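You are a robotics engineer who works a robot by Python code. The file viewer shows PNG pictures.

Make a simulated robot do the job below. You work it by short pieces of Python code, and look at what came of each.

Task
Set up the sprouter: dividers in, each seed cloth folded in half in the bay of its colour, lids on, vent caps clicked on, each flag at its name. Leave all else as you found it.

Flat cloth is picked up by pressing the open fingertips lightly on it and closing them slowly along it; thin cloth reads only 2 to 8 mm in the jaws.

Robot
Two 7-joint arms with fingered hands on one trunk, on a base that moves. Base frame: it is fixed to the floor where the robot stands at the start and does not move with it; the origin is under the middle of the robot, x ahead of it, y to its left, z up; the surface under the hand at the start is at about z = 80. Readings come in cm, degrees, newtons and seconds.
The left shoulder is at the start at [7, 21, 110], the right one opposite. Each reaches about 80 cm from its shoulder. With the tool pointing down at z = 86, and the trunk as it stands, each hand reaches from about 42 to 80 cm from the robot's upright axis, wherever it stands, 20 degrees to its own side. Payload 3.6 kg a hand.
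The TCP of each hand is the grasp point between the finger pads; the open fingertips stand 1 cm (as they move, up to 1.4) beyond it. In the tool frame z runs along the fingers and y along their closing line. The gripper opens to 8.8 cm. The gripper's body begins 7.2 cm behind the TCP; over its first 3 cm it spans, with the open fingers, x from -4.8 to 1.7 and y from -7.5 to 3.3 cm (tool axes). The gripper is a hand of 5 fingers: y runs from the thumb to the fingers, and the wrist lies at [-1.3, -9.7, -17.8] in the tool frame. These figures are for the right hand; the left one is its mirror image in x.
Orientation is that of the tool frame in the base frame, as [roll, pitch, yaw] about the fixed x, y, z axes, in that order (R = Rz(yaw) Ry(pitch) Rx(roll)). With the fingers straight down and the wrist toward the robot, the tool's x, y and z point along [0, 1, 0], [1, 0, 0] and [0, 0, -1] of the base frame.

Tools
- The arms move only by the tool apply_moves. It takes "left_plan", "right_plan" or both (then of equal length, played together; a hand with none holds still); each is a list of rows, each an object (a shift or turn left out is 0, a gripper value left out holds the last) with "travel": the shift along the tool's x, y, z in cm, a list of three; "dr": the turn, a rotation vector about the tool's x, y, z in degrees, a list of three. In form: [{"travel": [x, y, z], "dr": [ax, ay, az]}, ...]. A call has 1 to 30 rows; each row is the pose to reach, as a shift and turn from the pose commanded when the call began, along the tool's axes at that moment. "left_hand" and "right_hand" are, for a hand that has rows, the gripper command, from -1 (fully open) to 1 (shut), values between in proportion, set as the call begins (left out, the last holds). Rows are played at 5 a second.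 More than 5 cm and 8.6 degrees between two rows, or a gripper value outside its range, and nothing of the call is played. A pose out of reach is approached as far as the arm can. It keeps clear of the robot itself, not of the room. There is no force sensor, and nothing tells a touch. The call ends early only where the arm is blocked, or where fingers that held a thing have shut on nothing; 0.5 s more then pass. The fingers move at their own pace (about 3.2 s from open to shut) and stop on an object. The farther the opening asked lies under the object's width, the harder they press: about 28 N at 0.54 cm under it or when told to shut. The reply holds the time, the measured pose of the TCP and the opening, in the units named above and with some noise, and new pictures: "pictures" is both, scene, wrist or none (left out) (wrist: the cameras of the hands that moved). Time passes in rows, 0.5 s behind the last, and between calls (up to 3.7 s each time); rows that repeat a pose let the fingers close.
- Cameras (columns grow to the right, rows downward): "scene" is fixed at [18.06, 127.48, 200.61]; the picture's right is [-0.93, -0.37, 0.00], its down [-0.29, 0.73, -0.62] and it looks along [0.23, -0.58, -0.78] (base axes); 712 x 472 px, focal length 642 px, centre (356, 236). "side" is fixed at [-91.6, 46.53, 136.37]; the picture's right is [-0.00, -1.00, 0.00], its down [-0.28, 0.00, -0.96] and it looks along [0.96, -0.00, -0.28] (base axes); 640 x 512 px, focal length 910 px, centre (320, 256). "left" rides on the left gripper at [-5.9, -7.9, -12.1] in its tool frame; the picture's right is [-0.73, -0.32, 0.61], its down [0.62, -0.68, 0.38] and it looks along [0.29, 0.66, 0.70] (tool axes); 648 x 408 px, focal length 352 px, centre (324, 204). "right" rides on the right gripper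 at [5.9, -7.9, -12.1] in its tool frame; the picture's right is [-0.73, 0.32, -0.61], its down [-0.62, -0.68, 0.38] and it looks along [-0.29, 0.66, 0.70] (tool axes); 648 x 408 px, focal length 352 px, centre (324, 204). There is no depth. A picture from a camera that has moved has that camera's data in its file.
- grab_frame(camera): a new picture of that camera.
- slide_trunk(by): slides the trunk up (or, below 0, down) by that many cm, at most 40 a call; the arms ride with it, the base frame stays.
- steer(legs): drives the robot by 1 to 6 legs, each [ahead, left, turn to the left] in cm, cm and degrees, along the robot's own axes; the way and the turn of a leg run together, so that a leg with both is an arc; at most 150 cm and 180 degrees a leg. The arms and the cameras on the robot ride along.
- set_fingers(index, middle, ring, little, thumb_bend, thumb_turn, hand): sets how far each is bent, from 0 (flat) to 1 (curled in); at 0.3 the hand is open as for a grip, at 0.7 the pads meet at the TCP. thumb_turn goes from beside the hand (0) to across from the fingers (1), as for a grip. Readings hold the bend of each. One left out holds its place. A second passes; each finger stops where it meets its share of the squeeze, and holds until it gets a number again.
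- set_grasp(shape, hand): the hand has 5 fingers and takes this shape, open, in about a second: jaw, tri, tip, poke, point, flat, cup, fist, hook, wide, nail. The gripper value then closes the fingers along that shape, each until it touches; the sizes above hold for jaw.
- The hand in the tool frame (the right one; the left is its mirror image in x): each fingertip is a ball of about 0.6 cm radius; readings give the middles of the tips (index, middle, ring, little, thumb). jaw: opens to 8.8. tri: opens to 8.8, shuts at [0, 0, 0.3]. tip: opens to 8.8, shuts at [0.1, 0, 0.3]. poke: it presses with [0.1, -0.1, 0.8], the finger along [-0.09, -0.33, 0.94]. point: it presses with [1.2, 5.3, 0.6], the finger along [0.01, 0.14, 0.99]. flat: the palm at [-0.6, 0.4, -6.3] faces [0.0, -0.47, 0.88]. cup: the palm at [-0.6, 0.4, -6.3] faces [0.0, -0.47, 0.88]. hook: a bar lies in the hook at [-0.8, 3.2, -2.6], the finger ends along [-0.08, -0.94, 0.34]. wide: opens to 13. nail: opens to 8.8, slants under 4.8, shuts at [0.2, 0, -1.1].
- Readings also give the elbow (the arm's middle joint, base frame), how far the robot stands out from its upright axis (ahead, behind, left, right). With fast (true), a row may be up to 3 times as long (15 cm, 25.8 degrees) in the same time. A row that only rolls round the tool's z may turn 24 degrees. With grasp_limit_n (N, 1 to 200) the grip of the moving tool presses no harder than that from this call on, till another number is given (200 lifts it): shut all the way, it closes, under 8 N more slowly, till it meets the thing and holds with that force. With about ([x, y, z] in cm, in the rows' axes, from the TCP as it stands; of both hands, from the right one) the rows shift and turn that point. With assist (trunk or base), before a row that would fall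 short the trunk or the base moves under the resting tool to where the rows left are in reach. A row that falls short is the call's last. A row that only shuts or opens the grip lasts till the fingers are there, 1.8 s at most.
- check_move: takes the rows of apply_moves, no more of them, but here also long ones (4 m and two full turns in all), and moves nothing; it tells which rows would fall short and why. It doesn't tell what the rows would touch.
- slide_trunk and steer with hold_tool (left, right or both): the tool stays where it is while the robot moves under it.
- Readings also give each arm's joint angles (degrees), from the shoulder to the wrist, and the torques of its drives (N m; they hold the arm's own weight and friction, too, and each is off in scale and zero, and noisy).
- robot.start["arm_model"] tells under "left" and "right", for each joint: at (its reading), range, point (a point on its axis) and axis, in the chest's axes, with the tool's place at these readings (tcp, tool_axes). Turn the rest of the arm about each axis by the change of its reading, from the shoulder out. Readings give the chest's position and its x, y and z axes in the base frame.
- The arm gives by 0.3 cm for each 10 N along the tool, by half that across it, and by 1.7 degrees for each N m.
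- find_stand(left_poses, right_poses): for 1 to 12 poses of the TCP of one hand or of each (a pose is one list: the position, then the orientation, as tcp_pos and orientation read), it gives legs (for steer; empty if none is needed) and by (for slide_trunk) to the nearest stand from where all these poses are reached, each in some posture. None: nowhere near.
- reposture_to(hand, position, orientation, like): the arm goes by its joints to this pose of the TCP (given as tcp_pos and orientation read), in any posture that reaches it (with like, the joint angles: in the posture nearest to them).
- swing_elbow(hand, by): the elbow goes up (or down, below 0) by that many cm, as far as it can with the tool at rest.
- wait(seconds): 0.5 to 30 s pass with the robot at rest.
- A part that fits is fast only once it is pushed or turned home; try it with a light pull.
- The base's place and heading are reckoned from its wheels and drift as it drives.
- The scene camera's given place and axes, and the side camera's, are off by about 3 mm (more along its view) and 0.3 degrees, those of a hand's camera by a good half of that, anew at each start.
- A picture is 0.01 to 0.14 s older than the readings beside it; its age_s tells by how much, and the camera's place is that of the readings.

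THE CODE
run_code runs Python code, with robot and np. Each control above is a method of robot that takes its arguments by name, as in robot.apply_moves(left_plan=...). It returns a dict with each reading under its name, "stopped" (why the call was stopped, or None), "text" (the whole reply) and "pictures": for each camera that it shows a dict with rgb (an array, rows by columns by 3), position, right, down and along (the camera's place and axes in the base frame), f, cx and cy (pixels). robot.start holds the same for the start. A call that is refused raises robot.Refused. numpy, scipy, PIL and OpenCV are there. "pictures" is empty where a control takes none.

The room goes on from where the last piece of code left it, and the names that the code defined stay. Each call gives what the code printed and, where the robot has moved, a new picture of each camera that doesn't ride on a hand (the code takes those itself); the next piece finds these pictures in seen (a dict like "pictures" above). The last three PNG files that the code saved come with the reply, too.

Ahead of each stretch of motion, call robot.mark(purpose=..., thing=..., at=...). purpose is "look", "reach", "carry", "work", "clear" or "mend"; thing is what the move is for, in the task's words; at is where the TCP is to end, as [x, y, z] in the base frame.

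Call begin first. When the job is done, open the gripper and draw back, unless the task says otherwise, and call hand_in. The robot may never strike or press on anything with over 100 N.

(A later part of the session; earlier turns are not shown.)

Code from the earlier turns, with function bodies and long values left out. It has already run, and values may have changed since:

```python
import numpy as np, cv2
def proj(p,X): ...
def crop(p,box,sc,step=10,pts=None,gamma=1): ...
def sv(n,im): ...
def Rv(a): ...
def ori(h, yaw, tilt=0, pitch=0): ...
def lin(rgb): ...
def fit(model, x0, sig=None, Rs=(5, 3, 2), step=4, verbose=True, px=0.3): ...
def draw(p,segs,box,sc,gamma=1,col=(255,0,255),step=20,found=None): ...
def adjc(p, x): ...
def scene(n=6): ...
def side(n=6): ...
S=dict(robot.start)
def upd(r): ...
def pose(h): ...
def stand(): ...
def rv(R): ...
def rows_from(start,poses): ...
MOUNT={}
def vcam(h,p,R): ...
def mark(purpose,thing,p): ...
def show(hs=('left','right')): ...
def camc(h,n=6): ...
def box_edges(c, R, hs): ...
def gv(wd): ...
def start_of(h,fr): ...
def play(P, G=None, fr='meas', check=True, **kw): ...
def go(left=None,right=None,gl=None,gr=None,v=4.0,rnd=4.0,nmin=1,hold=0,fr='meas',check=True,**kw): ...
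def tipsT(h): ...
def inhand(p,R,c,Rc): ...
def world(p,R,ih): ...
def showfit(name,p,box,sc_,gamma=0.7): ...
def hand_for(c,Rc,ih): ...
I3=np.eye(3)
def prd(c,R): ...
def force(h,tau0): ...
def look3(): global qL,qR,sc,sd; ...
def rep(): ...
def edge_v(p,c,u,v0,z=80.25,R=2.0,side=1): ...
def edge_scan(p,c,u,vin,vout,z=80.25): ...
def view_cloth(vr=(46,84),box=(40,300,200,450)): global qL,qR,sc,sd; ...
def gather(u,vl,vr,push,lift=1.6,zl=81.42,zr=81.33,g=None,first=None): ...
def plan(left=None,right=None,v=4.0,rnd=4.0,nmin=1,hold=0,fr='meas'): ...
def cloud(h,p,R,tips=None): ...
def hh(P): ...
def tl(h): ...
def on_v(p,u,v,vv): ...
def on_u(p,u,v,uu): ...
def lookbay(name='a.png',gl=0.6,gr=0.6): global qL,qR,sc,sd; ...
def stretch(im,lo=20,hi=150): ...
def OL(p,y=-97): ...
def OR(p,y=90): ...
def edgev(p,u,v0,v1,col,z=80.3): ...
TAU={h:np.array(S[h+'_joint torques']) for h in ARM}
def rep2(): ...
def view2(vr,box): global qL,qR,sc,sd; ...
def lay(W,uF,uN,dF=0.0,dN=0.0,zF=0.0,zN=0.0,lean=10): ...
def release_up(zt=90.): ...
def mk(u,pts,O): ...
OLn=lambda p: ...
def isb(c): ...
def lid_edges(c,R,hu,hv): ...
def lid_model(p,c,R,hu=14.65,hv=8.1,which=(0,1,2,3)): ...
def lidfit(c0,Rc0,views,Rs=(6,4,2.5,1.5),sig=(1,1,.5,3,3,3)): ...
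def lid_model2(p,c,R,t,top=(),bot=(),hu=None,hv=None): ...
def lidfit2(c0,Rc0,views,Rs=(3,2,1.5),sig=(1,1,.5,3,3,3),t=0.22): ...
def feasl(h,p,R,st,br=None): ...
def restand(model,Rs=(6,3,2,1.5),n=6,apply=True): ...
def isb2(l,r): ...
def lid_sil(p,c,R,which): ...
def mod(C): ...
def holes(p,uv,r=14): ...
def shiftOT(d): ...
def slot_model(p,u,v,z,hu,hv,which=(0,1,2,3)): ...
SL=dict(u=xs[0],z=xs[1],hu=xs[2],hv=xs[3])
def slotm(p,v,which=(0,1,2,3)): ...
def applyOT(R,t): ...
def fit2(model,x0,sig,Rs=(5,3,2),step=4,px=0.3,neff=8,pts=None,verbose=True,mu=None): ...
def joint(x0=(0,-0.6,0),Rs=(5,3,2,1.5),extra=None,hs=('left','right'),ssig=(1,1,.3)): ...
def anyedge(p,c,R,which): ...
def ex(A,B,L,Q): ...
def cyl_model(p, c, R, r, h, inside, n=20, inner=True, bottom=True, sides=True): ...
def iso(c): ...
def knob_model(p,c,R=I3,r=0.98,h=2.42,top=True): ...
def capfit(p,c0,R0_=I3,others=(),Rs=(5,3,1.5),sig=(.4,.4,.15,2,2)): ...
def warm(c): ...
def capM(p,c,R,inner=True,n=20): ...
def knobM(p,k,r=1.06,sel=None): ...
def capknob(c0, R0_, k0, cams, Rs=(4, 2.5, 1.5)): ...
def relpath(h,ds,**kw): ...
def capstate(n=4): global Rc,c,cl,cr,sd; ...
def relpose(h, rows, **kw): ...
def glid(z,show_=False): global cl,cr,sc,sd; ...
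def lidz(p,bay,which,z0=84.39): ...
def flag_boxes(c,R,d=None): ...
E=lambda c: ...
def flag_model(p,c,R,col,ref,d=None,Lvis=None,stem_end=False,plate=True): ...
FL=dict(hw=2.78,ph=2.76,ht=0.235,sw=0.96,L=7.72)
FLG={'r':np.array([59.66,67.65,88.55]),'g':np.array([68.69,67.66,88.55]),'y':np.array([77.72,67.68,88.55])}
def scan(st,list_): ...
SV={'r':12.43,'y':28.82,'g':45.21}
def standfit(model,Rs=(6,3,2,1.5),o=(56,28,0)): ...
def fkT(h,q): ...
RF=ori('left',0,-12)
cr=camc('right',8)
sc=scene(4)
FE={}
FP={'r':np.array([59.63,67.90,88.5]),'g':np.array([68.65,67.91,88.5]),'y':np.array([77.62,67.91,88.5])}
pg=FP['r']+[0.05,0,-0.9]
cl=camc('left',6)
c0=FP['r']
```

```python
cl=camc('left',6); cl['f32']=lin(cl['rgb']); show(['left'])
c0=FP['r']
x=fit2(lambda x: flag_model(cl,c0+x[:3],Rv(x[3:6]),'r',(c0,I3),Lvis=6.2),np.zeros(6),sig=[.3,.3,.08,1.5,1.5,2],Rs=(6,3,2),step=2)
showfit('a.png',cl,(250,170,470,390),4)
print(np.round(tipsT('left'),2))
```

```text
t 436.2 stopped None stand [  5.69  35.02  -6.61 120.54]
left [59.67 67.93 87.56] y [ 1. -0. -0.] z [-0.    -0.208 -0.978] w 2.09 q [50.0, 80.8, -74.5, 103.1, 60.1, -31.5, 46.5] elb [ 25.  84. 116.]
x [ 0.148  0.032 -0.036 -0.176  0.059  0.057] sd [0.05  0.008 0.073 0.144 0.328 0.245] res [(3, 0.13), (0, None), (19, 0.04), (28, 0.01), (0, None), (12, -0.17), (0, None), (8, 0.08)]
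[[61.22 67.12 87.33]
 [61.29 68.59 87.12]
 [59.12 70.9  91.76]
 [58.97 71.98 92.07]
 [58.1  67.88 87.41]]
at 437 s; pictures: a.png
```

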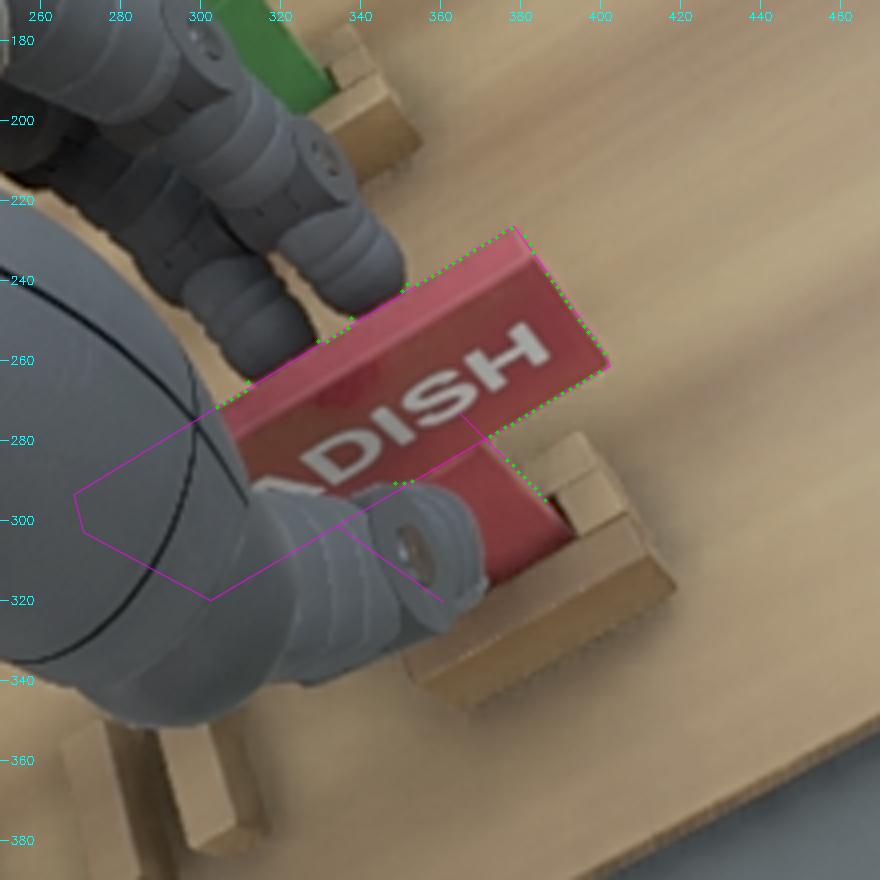

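```python
TAU['left']=np.array(S['left_joint torques'])
relpath('left',[[0.06,0,0]]*4,left_hand=1,grasp_limit_n=10)
show(['left']); print(force('left',TAU['left'])[0]); print(np.round(tipsT('left'),2))
```

```text
t 438.7 stopped None stand [  5.69  35.02  -6.61 120.54]
left [59.69 67.9  87.56] y [1.    0.002 0.001] z [ 0.002 -0.208 -0.978] w 0.0 q [50.0, 80.8, -74.5, 103.1, 60.0, -31.5, 46.6] elb [ 25.  84. 116.]
[ 1.5 -0.4 -1.8]
[[60.12 67.21 87.33]
 [60.27 68.6  87.14]
 [59.08 71.02 92.25]
 [59.08 71.98 92.39]
 [58.96 67.86 87.28]]
at 439 s; pictures: scene, side
```

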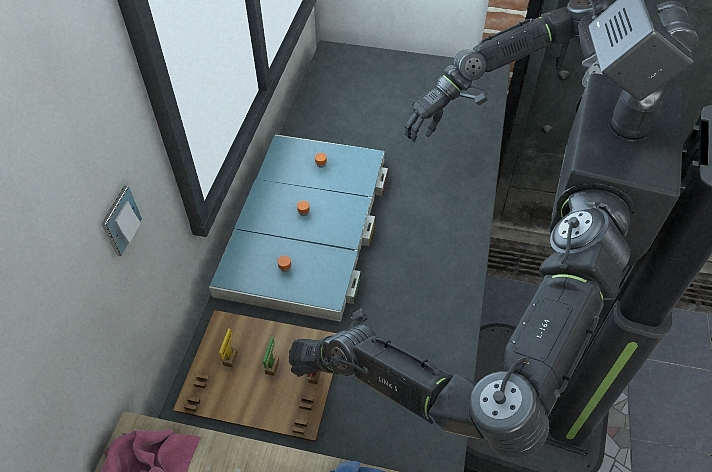

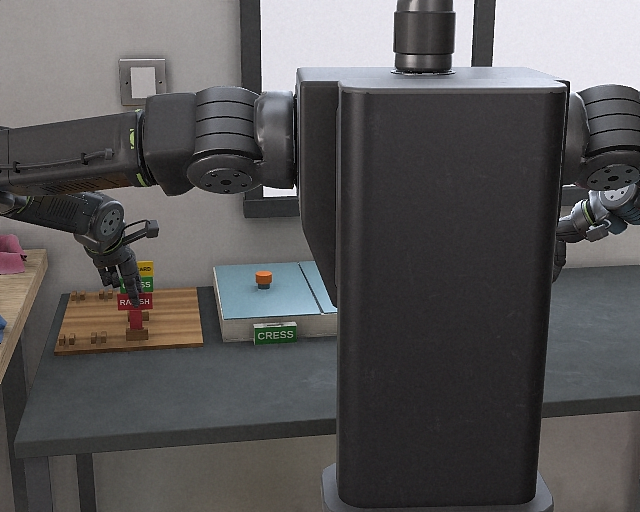

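```python
cl=camc('left',6); cl['f32']=lin(cl['rgb'])
r=upd(robot.grab_frame(camera='left')) if False else None
c0=FP['r']
x=fit2(lambda x: flag_model(cl,c0+x[:3],Rv(x[3:6]),'r',(c0,I3),Lvis=6.2),np.zeros(6),sig=[.3,.3,.08,1.5,1.5,2],Rs=(6,3,2),step=2)
showfit('a.png',cl,(250,170,470,390),4)
```

```text
x [ 0.229  0.023 -0.023  0.443  1.179 -1.446] sd [0.037 0.008 0.056 0.155 0.299 0.257] res [(4, -0.0), (0, None), (16, 0.03), (24, -0.03), (0, None), (14, -0.21), (11, -0.01), (3, 0.17)]
at 439 s; pictures: a.png
```

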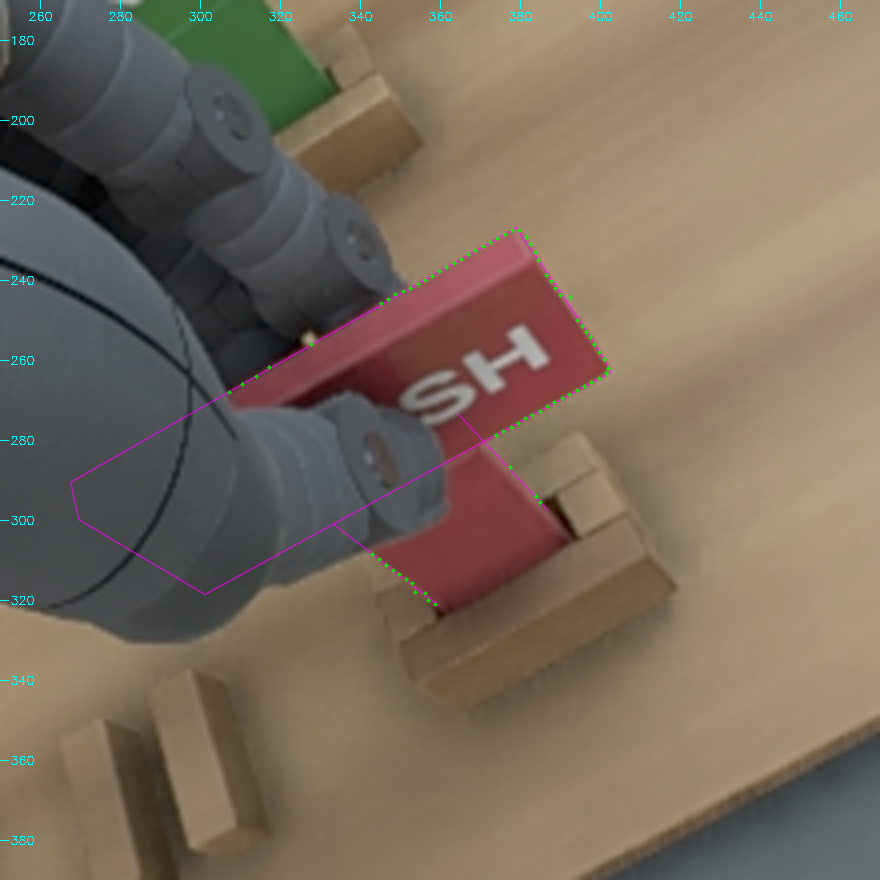

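```python
def handpts(h,p,R):
    s=1 if h=='right' else -1
    P=[[x*s,y,z] for x in (-4.8,-1.5,2) for y in (-7.5,-2,3.5) for z in (-7.2,-10.2)]+[[0,0,0],[0,2.6,0],[0,-2.7,0],[1*s,4,-4],[-3*s,3,-4],[0,-4.5,-4],[5.9*s,-7.9,-12.1],[-1.3*s,-9.7,-17.8],[-1.3*s,-6,-14]]
    return np.array(p)+np.array(P)@R.T
for pr,Rr in [((56,0,88.5),ori('right',58,0,28)),((55,-2,88.5),ori('right',58,0,28)),((53,-3,89),ori('right',55,0,25)),((50,-2,90),ori('right',45,0,20))]:
    A=handpts('right',pr,Rr)
    d=[np.min(np.linalg.norm(A[:,None]-handpts('left',[56.4,12.43,z],RF)[None],axis=2)) for z in (87.5,91,95)]
    c=vcam('right',np.array(pr,float),Rr)
    print(pr,np.round(d,1),'cam',np.round(c['position'],1),[np.round(proj(c,np.array([56.4,v,z]))).tolist() for v in (12.43,28.82,45.21) for z in (83.3,91)], 'minz',A[:,2].min().round(1))
    print(feasl('right',pr,Rr,stand()))
for v in (67.9,50,30,12.43):
    print(v,feasl('left',[57,v,92],RF,stand(),-1))
```

```text
(56, 0, 88.5) [10.2 10.6 10.6] cam [44.3 -7.6 95.4] [[201.0, 174.0], [271.0, 91.0], [172.0, 68.0], [219.0, 4.0], [156.0, 10.0], [191.0, -42.0]] minz 87.2
D 52 n 22 m 34 q [  71   62 -103   72   -7   47   71] e [ 23 -14 114]  ev[-14 -7] ez[99 119]
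(55, -2, 88.5) [12.1 12.5 12.6] cam [43.3 -9.6 95.4] [[208.0, 162.0], [273.0, 84.0], [179.0, 65.0], [223.0, 4.0], [162.0, 10.0], [196.0, -40.0]] minz 87.2
D 52 n 22 m 31 q [  72   63 -105   71   -5   50   69] e [ 22 -15 115]  ev[-15 -8] ez[100 119]
(53, -3, 89) [11.9 12.9 13.3] cam [41.2 -9.7 96.6] [[221.0, 155.0], [282.0, 83.0], [186.0, 55.0], [229.0, -6.0], [165.0, -6.0], [198.0, -58.0]] minz 87.9
D 50 n 21 m 37 q [  75   69 -107   79   -9   44   73] e [ 20 -16 116]  ev[-16 -8] ez[99 120]
(50, -2, 90) [ 9.6 10.4 12.3] cam [37.7 -6.  98.6] [[229.0, 153.0], [288.0, 84.0], [174.0, 33.0], [215.0, -35.0], [136.0, -51.0], [167.0, -114.0]] minz 89.1
D 44 n 15 m 46 q [ 51  79 -76  98 -37  29 101] e [ 14 -17 116]  ev[-17 -12] ez[103 120]
67.9 D 39 n 4 m 33 q [  0  81 -15 111  63 -43  41] e [ 21  85 115]  ev[83 85] ez[109 118]
50 D 34 n 9 m 23 q [ 72  65 -92 121  39 -57  83] e [ 33  79 116]  ev[75 79] ez[101 124]
30 D 40 n 9 m 23 q [  99   21 -123  108   44  -58  120] e [ 45  60 124]  ev[55 64] ez[110 131]
12.43 D 51 n 9 m 15 q [  86   -7 -108   75   50  -66  108] e [ 44  45 118]  ev[40 46] ez[112 126]
at 439 s; pictures: none, as the robot has not moved
```

```python
p,R=pose('left')
mark('carry','radish flag',[56.3,12.43,87.7])
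TAU['left']=np.array(S['left_joint torques'])
relpath('left',[[0,0,z] for z in (0.5,1.3,2.4,3.8,5.0,5.6)])
show(['left']); print(force('left',TAU['left'])[0]); print(np.round(tipsT('left'),2))
```

```text
t 440.4 stopped None stand [  5.69  35.02  -6.61 120.53]
left [59.72 67.96 93.17] y [1.    0.    0.001] z [ 0.001 -0.206 -0.979] w 0.0 q [54.2, 84.5, -70.5, 107.6, 67.0, -38.7, 42.6] elb [ 24.  84. 118.]
[-0.2  0.4 -0.4]
[[60.16 67.26 92.94]
 [60.31 68.58 92.74]
 [59.25 71.07 98.08]
 [59.26 72.23 98.27]
 [58.99 67.92 93.05]]
at 440 s; pictures: scene, side
```

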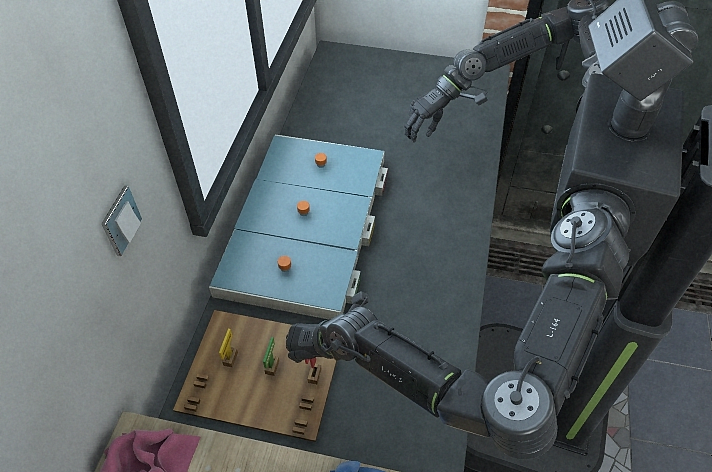

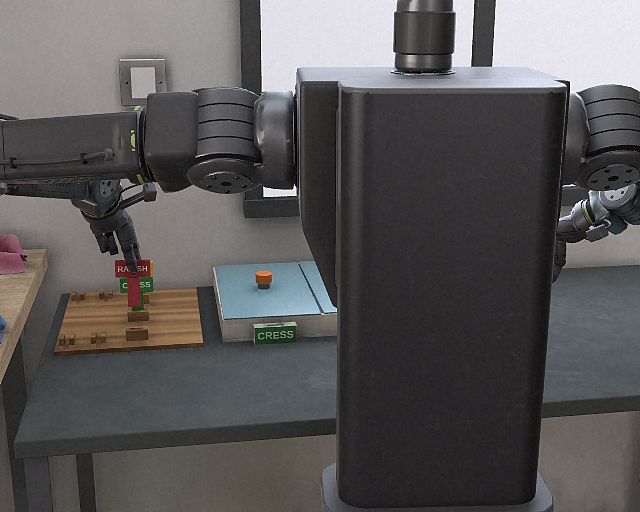

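```python
cl=camc('left',6); cl['f32']=lin(cl['rgb']); sd=side(6)
c0=FP['r']+[0.2,0,5.6]
x=fit2(lambda x: flag_model(cl,c0+x[:3],Rv(x[3:6]),'r',(c0,I3),stem_end=True),np.zeros(6),sig=[.3,.3,.15,2,3,3],Rs=(6,3,2),step=2)
showfit('a.png',cl,(250,170,470,390),4)
sv('b.png',crop(sd,(90,220,200,350),7))
```

```text
x [ 0.249  0.017 -0.188  1.286  4.27  -1.772] sd [0.033 0.008 0.049 0.145 0.149 0.233] res [(3, 0.05), (0, None), (17, -0.17), (25, -0.09), (0, None), (9, 0.34), (2, 1.1), (16, 0.16), (20, -0.25), (9, -0.38)]
at 440 s; pictures: a.png, b.png
```

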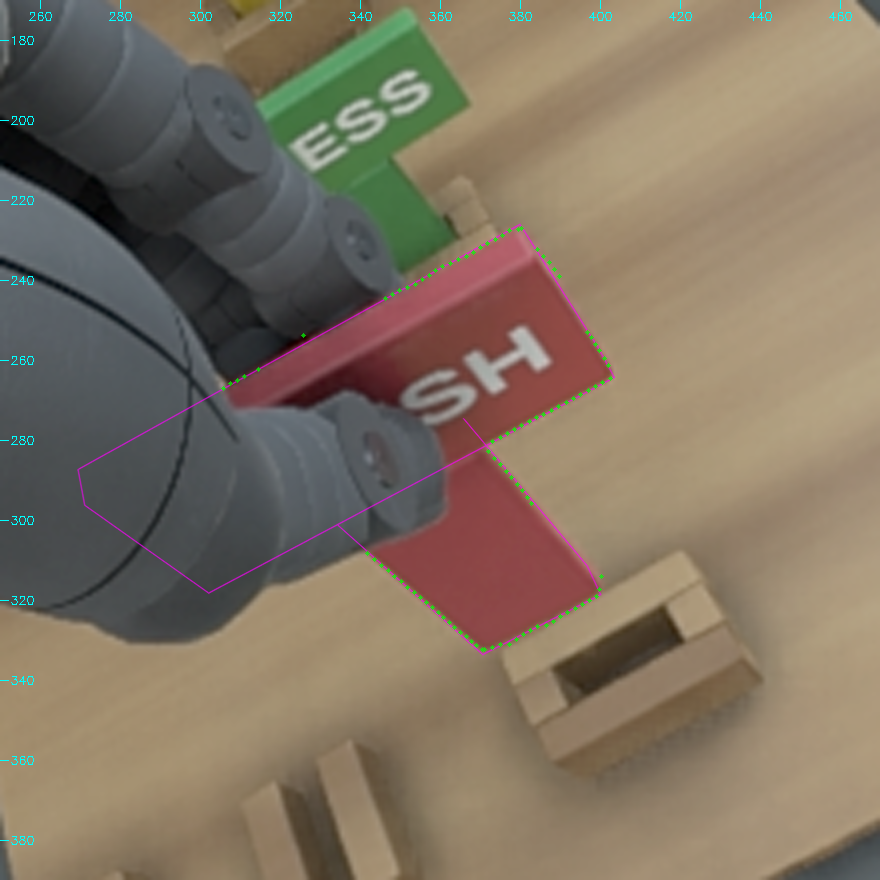

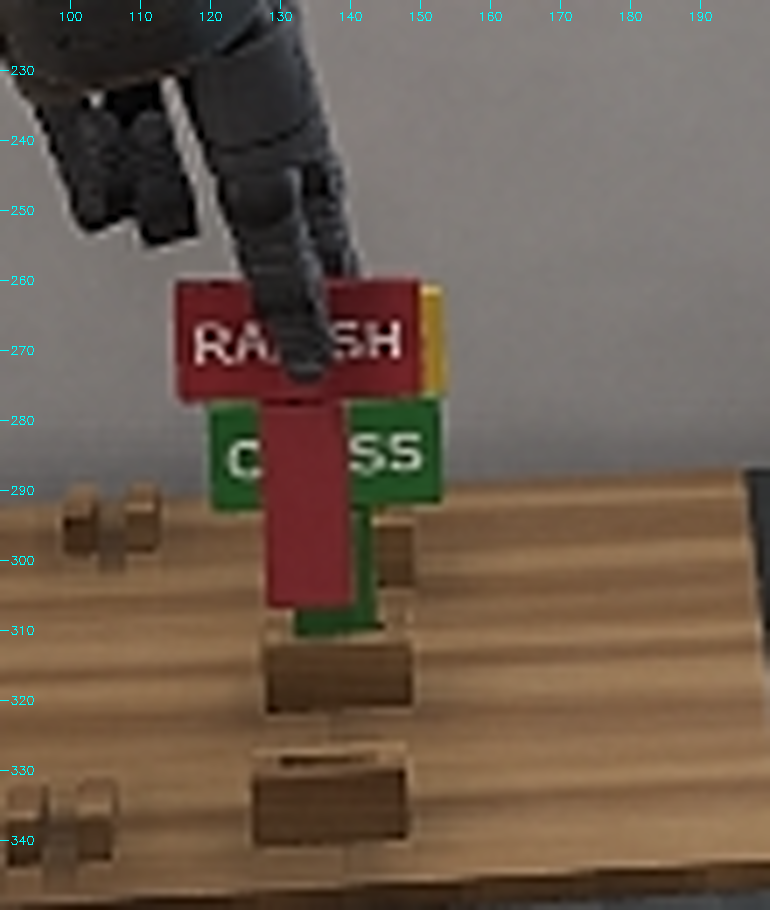

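```python
p,R=pose('left')
IH=inhand(p,R,c0+x[:3]+[-0.05,0,0.05],Rv([1.3,3.3,-1.8]))
def flag_target(v,zend): return hand_for([SL['u'],v,zend+FL['L']],I3,IH)
pt,Rt=flag_target(SV['r'],85.0); print(np.round(pt,2),np.round(rv(Rt@RF.T),2))
PR,RR=np.array([55,-1,88.5]),ori('right',58,0,28)
mark('carry','radish flag',flag_target(SV['r'],80.9)[0])
P=plan(left=[(np.array([56.3,55,93.6]),Rt),(np.array([pt[0]-0.2,18,93.4]),Rt),(pt,Rt,2.0)],v=4.0,rnd=4)
n=len(P['left'])
Pr=plan(right=[(PR,RR)],v=4.0,nmin=10)['right']
P['right']=(Pr+[Pr[-1]]*n)[:n]
print(n,len(Pr))
st={h:start_of(h,'meas') for h in P}
print(robot.check_move(**{h+'_plan':rows_from(st[h],P[h]) for h in P})['text'])
```

```text
[56.14 12.44 91.91] [-1.19 -3.38  1.82]
17 10
every row is in reach
left fingertips at the last pose, as now bent (base frame): [[54.2, 21.7, 91.7], [54.0, 23.1, 91.5], [52.2, 25.5, 96.8], [51.9, 26.5, 96.9], [52.8, 22.2, 91.7]]
right fingertips at the last pose, as now bent (base frame): [[55.0, 11.6, 89.3], [56.4, 11.0, 89.3], [55.7, 5.7, 92.2], [56.6, 5.0, 92.8], [54.0, 6.9, 86.9]]
at 440 s; pictures: scene, side
```

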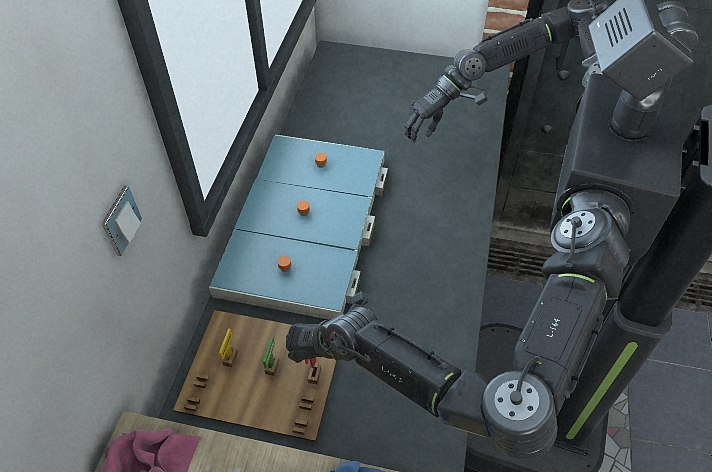

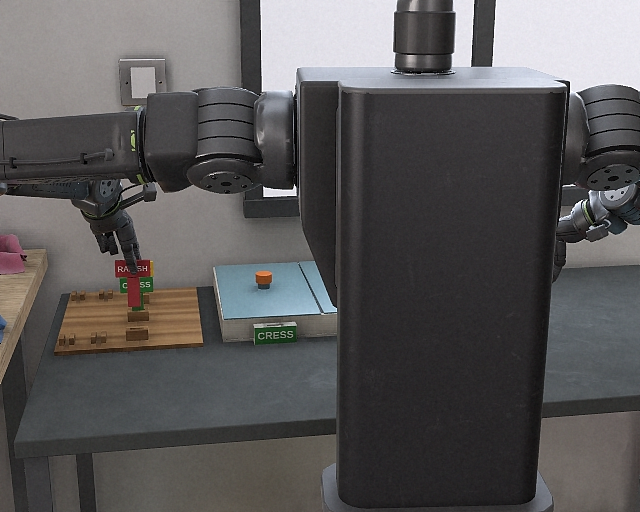

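```python
play(P); show(); print(np.round(tipsT('left'),2))
```

```text
t 445.1 stopped None stand [  5.69  35.02  -6.61 120.56]
left [55.99 12.42 92.06] y [0.998 0.03  0.059] z [ 0.064 -0.23  -0.971] w 0.0 q [78.8, -4.4, -99.6, 82.0, 36.8, -76.1, 110.0] elb [ 44.  46. 114.]
right [55.06 -1.   88.53] y [0.468 0.748 0.471] z [ 0.249  0.4   -0.882] w 3.96 q [39.4, 62.8, -55.6, 75.9, 143.3, -52.2, -92.5] elb [ 19. -14. 109.]
[[56.46 11.73 91.87]
 [56.59 13.05 91.65]
 [55.14 15.64 96.85]
 [55.11 16.8  97.01]
 [55.27 12.36 91.9 ]]
at 445 s; pictures: scene, side
```

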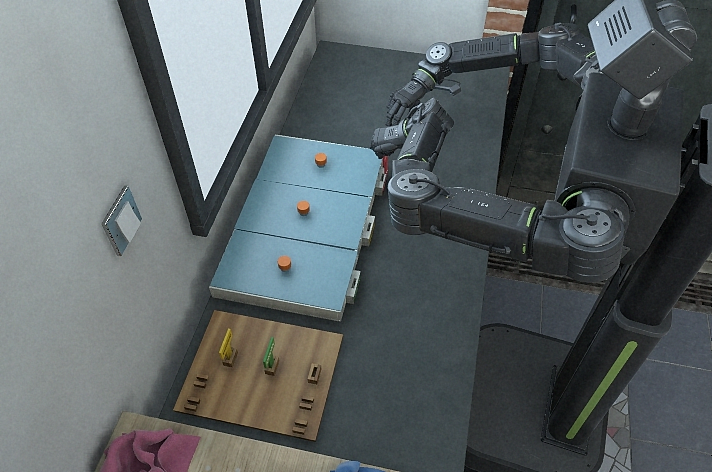

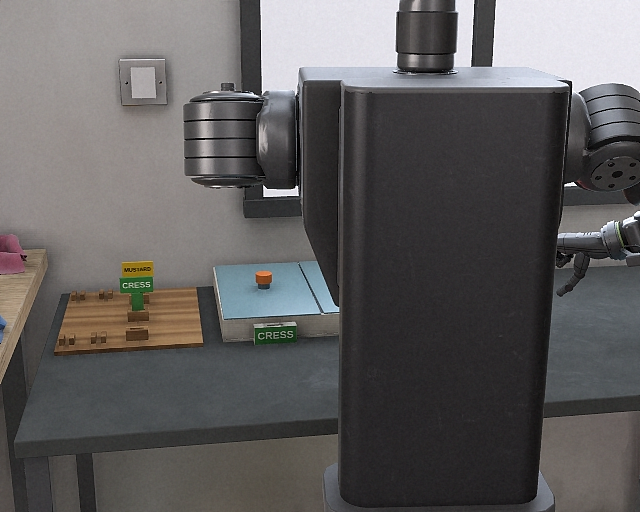

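```python
cl=camc('left',8); cr=camc('right',8)
for p_ in (cl,cr): p_['f32']=lin(p_['rgb'])
c,Rc=world(*pose('left'),IH)
def slotsegs(v):
    u,z,hu,hv=SL['u'],SL['z'],SL['hu'],SL['hv']
    C=[[u-hu,v-hv,z],[u+hu,v-hv,z],[u+hu,v+hv,z],[u-hu,v+hv,z]]
    return [(C[i],C[(i+1)%4]) for i in range(4)]
def flagsegs(c,Rc): return [e for b in flag_boxes(c,Rc) for e in box_edges(*b).values()]
sv('a.png',draw(cl,slotsegs(SV['r'])+flagsegs(c,Rc),(260,190,480,400),4,0.8))
sv('b.png',draw(cr,slotsegs(SV['r'])+flagsegs(c,Rc),(150,20,370,230),4,0.8))
sv('c.png',cv2.resize(cr['rgb'],None,fx=2,fy=2,interpolation=cv2.INTER_CUBIC))
```

```text
at 445 s; pictures: a.png, b.png, c.png
```

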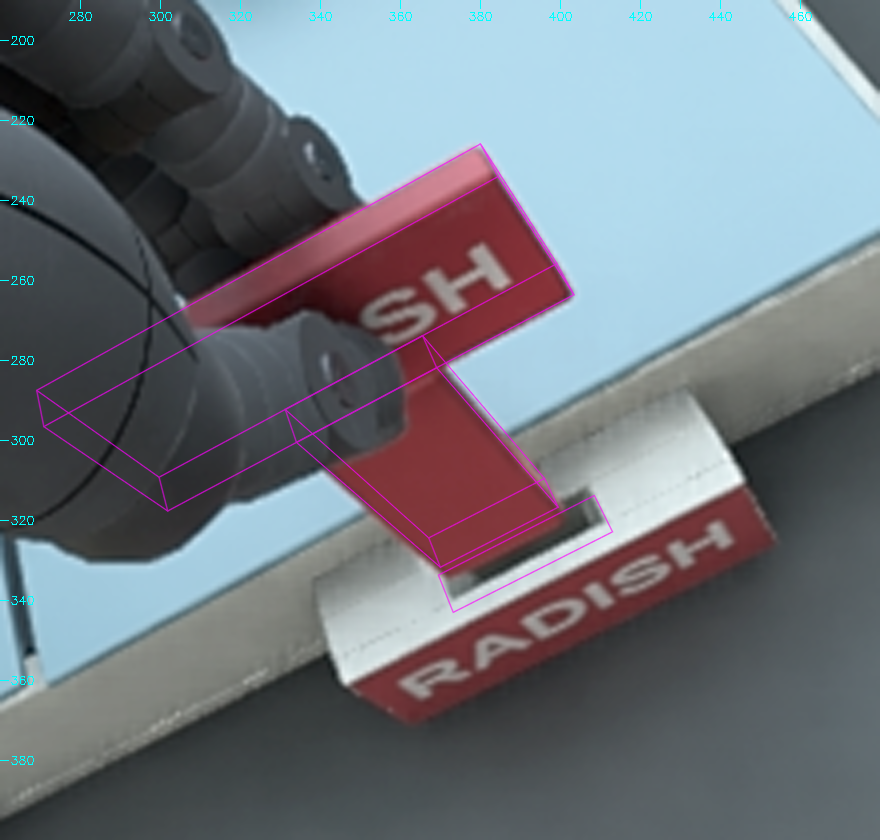

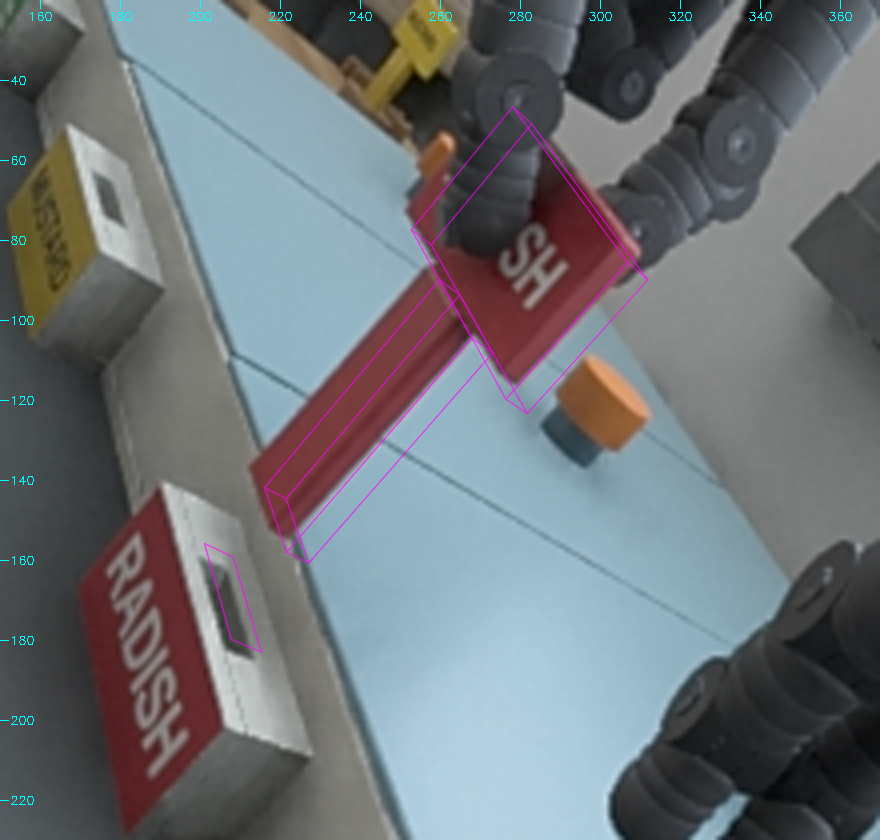

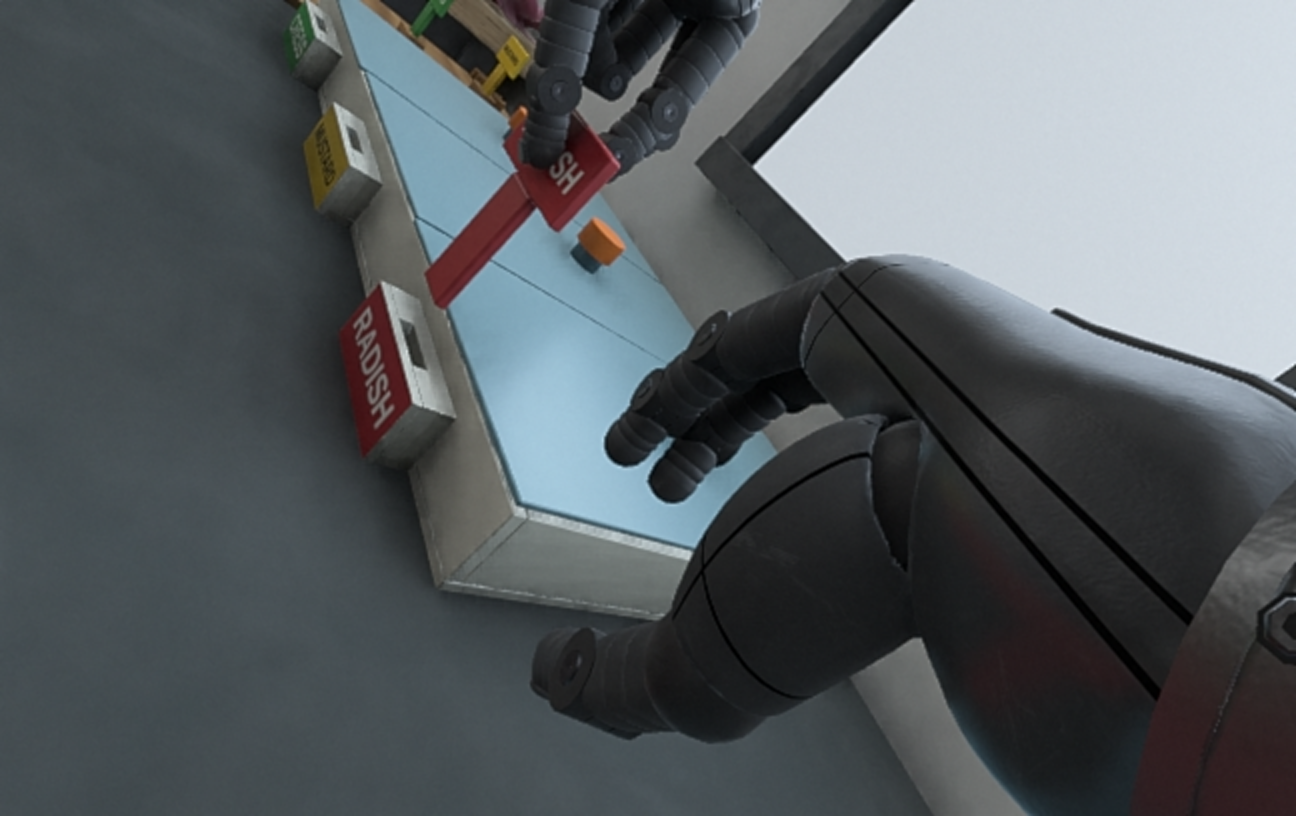

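```python
print([j['range'] for j in robot.start['arm_model']['left']['joints']] if 'joints' in robot.start['arm_model']['left'] else robot.start['arm_model']['left'].keys())
def flagfit(col,c0,R0_,Rs=(8,5,3,2,1.5),whichL=(0,1,2,3),whichR=(0,1,2,3),Lvis=None,useR=True,x0=None,extra=()):
    def un(x): return c0+x[:3],Rv(x[3:6])@R0_,adjc(cl,x[6:12]),adjc(cr,x[12:18])
    def model(x):
        c,Rc,L,Q=un(x)
        M=flag_model(L,c,Rc,col,(c0,R0_),stem_end=Lvis is None,Lvis=Lvis)+slotm(L,SV[col],whichL)
        if useR:
            M+=flag_model(Q,c,Rc,col,(c0,R0_),stem_end=Lvis is None,Lvis=Lvis)+slotm(Q,SV[col],whichR)
            for k in extra: M+=slotm(Q,SV[k])
        return M
    x=fit2(model,np.zeros(18) if x0 is None else x0,sig=[.4,.4,.4,2,3,3]+([.2]*3+[.25]*3)*2,Rs=Rs,step=2,mu=np.zeros(18))
    c,Rc,L,Q=un(x); e=c+Rc@[0,0,-FL['L']]
    print('end-slot',np.round(e-[SL['u'],SV[col],SL['z']],2),'rot',np.round(rv(Rc),2))
    return x,c,Rc,L,Q
xx,c,Rc,L_,Q_=flagfit('r',*world(*pose('left'),IH),extra=('y',))
M,F=fit.last
def showL(name,cam0,box,sc_):
    M,F=fit.last; sel=[(m,f) for m,f in zip(M,F) if m[0]['rgb'] is cam0['rgb']]
    sv(name,draw(sel[0][0][0],[(m[1],m[2]) for m,f in sel],box,sc_,0.8,found=np.vstack([f[1] for m,f in sel if len(f[0])])))
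showL('a.png',cl,(290,210,440,360),6); showL('b.png',cr,(170,40,320,200),6)
```

```text
dict_keys(['at', 'range', 'point', 'axis', 'slides', 'tcp', 'tool_axes'])
x [-0.334 -0.004  0.533 -0.446  2.172 -1.41  -0.19  -0.001 -0.656  0.182  0.349  0.074  0.172 -0.14  -0.223  0.02   0.052  0.112] sd [0.032 0.026 0.019 0.137 0.188 0.145 0.069 0.063 0.053 0.168 0.173 0.155 0.051 0.049 0.052 0.115 0.121 0.111] res [(3, 0.18), (0, None), (18, -0.6), (23, -0.15), (0, None), (17, 0.01), (3, -0.18), (16, 0.31), (21, -0.22), (21, -0.37), (4, -0.05), (5, 0.03), (4, -0.13), (21, -0.01), (3, 0.16), (0, None), (14, 0.08), (13, 0.08), (7, -0.01), (22, -0.08), (3, 0.19), (8, -0.19), (34, -0.68), (34, -0.36), (4, -0.04), (11, -0.03), (3, -0.39), (12, 0.0), (3, -0.37), (5, -0.01), (2, -0.04), (6, 0.01)]
end-slot [-0.77 -0.1   2.36] rot [-0.62  2.14 -1.57]
at 445 s; pictures: a.png, b.png
```

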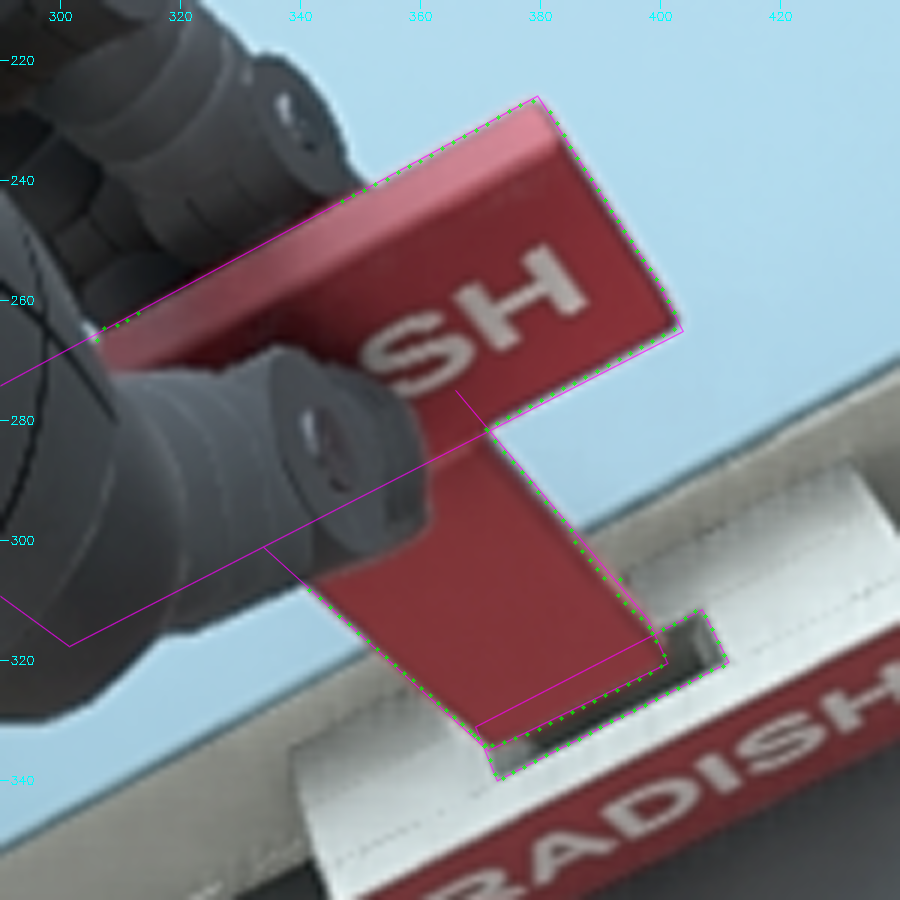

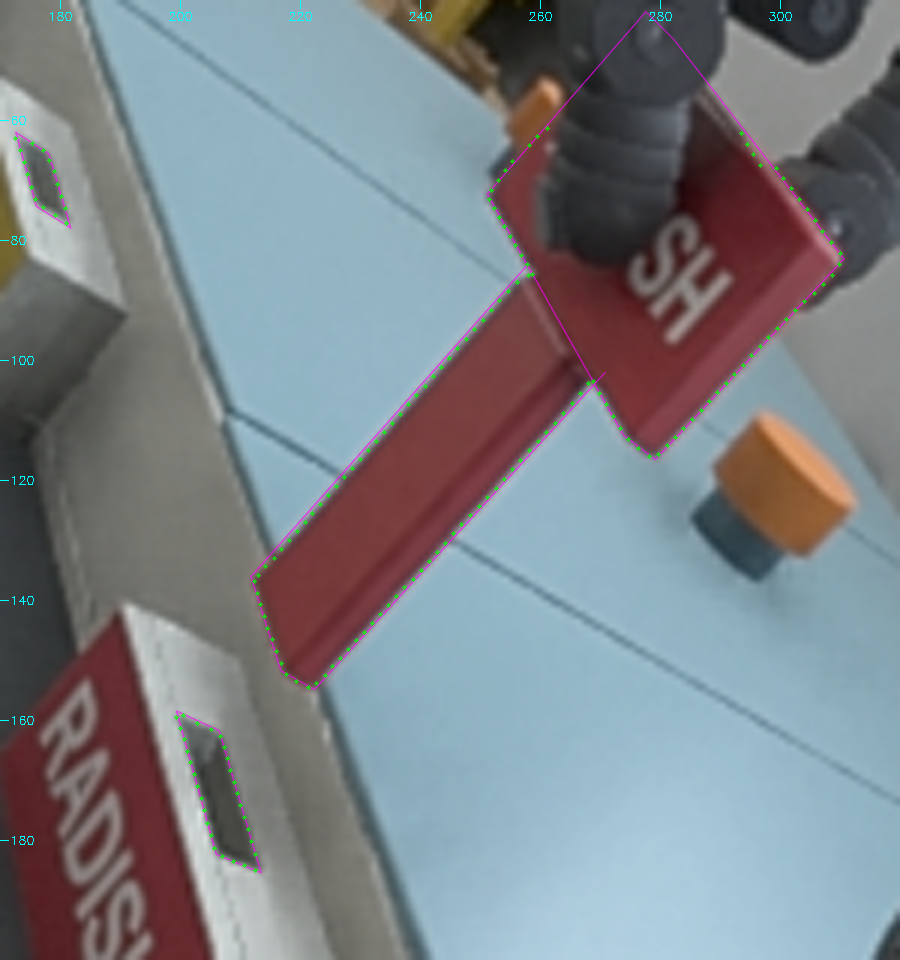

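```python
print(robot.start['arm_model']['left']['range'])
c0,R0_=world(*pose('left'),IH); col='r'
keys=['hw','ph','ht','sw','L']
def un2(x): return c0+x[:3],Rv(x[3:6])@R0_,adjc(cl,x[6:12]),adjc(cr,x[12:18]),{k:FL[k]+d for k,d in zip(keys,x[18:23])}
def model2(x):
    c,Rc,L,Q,d=un2(x)
    return flag_model(L,c,Rc,col,(c0,R0_),d=d,stem_end=True)+slotm(L,SV[col])+flag_model(Q,c,Rc,col,(c0,R0_),d=d,stem_end=True)+slotm(Q,SV[col])+slotm(Q,SV['y'])
x2=fit2(model2,np.r_[xx,np.zeros(5)],sig=[.5,.5,.5,2,3,3]+([.15]*3+[.25]*3)*2+[.15,.15,.05,.1,.3],Rs=(3,2,1.5),step=2,mu=np.zeros(23))
c,Rc,L_,Q_,d=un2(x2); e=c+Rc@[0,0,-d['L']]
print(d,'end-slot',np.round(e-[SL['u'],SV[col],SL['z']],2),'rot',np.round(rv(Rc),2))
print('cam shifts',np.round(L_['position']-cl['position'],2),np.round(Q_['position']-cr['position'],2))
showL('a.png',cl,(290,210,440,360),6); showL('b.png',cr,(170,40,320,200),6)
r=upd(robot.check_move(left_plan=[{'travel':[0,0,0],'dr':[0,0,0]}])) if False else None
print('cam-implied TCP', np.round(cl['position']-pose('left')[1]@MOUNT['left'][0],2), np.round(pose('left')[0],2))
```

```text
[[-66.0, 170.0], [-23.0, 147.0], [-147.0, 147.0], [2.0, 144.0], [-164.0, 164.0], [-81.0, 81.0], [-172.0, 172.0]]
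x [-0.409 -0.078  0.482 -0.245  1.922 -0.28   0.012  0.026 -0.207 -0.128  0.058 -0.042  0.061 -0.147 -0.051  0.099  0.148  0.066 -0.056 -0.008 -0.041 -0.036
 -0.043] sd [0.036 0.03  0.04  0.178 0.226 0.297 0.07  0.061 0.086 0.169 0.171 0.163 0.052 0.053 0.103 0.124 0.124 0.115 0.019 0.015 0.005 0.006 0.033] res [(3, 0.04), (0, None), (18, -0.08), (23, -0.11), (0, None), (18, -0.04), (3, -0.06), (16, 0.26), (21, 0.01), (22, 0.01), (4, -0.08), (5, -0.02), (4, -0.93), (22, -0.08), (2, -0.02), (0, None), (14, 0.06), (13, 0.03), (7, 0.05), (23, -0.07), (2, 0.03), (8, -0.09), (34, -0.07), (34, 0.07), (4, -0.29), (11, -0.1), (3, -0.28), (12, 0.03), (3, -0.25), (5, 0.03), (2, -0.15), (6, -0.04)]
{'hw': np.float64(2.7238377793624733), 'ph': np.float64(2.751760042808242), 'ht': np.float64(0.19407984124499797), 'sw': np.float64(0.9243755754614065), 'L': np.float64(7.676675633524704)} end-slot [-0.81 -0.15  2.35] rot [-0.42  1.89 -0.44]
cam shifts [-0.17 -0.03  0.13] [-0.05  0.05  0.15]
cam-implied TCP [56.   12.37 92.2 ] [55.99 12.42 92.06]
at 445 s; pictures: a.png, b.png
```

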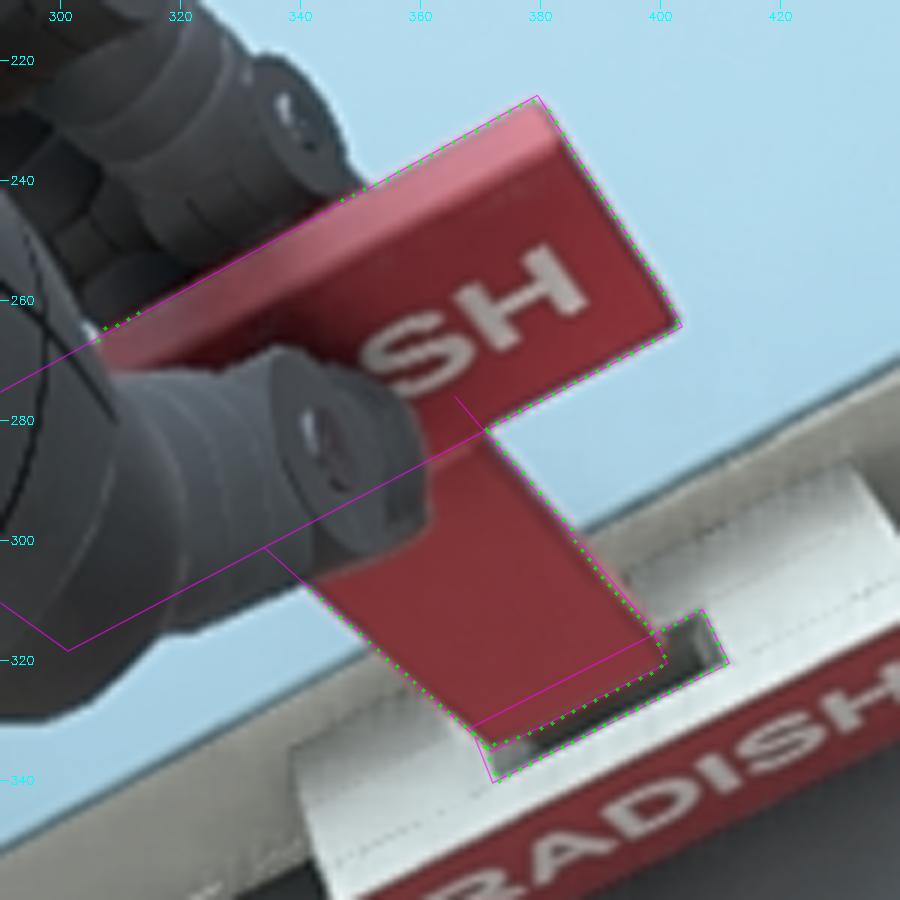

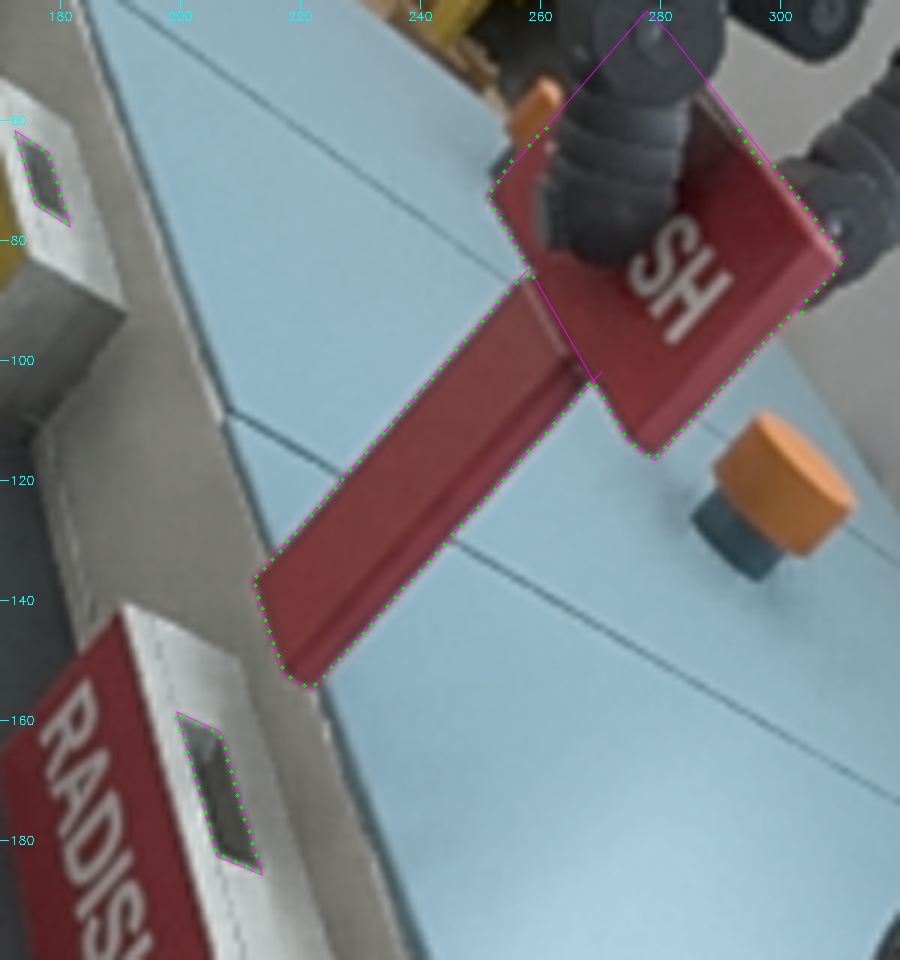

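```python
FL.update({k:float(round(v,3)) for k,v in d.items()})
def correction(c,Rc,L_,col,zend,gain=1.0):
    # true TCP as implied by the fitted left camera
    pt_=pose('left')[0]+(L_['position']-cl['position'])
    e=c+Rc@[0,0,-FL['L']]; w=-rv(Rc)*gain
    e2=pt_+Rv(w)@(e-pt_)
    return np.array([SL['u'],SV[col],SL['z']+zend])-e2,w
dd,w=correction(c,Rc,L_,'r',0.5); print(np.round(dd,2),np.round(w,2))
rows=[(dd*[a,a,b],w*a) for a,b in ((0.4,0.3),(0.8,0.65),(1,0.9),(1,1))]
R=pose('left')[1]
print(robot.check_move(left_plan=[{'travel':(R.T@d_).tolist(),'dr':(R.T@w_).tolist()} for d_,w_ in rows]+[{'travel':(R.T@(dd+[0,0,-3.3])).tolist(),'dr':(R.T@w).tolist()}])['text'])
```

```text
[ 0.6   0.11 -1.84] [ 0.42 -1.89  0.44]
every row is in reach
left fingertips at the last pose, as now bent (base frame): [[54.7, 21.9, 86.6], [54.6, 23.3, 86.4], [52.6, 25.6, 91.6], [52.2, 26.6, 91.8], [53.4, 22.4, 86.5]]
at 445 s; pictures: scene, side
```

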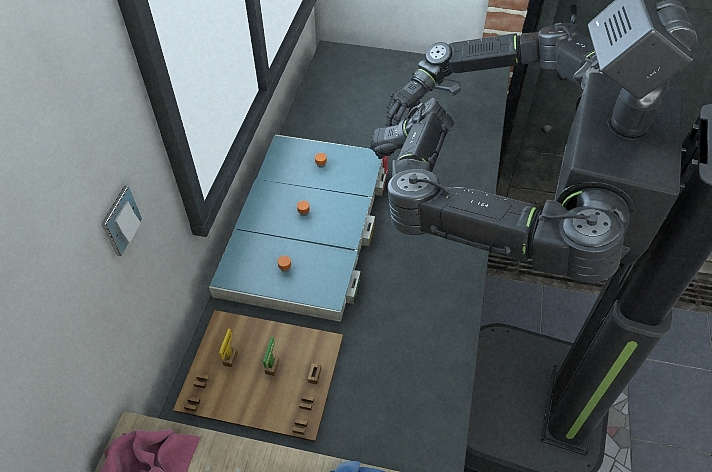

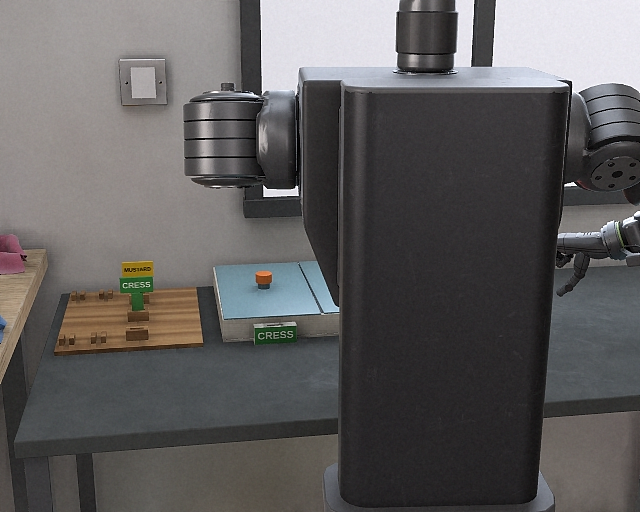

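```python
pA,RA=pose('left')
IH=inhand(pA+(L_['position']-cl['position']),RA,c,Rc)
relpose('left',rows); show(['left']); print(np.round(pose('left')[0]-pA,2))
```

```text
t 446.3 stopped None stand [  5.69  35.02  -6.61 120.54]
left [56.63 12.54 90.22] y [0.996 0.038 0.085] z [ 0.091 -0.219 -0.972] w 0.0 q [74.5, -4.7, -98.3, 79.6, 31.3, -76.5, 108.5] elb [ 44.  46. 112.]
[ 0.64  0.12 -1.84]
at 446 s; pictures: scene, side
```

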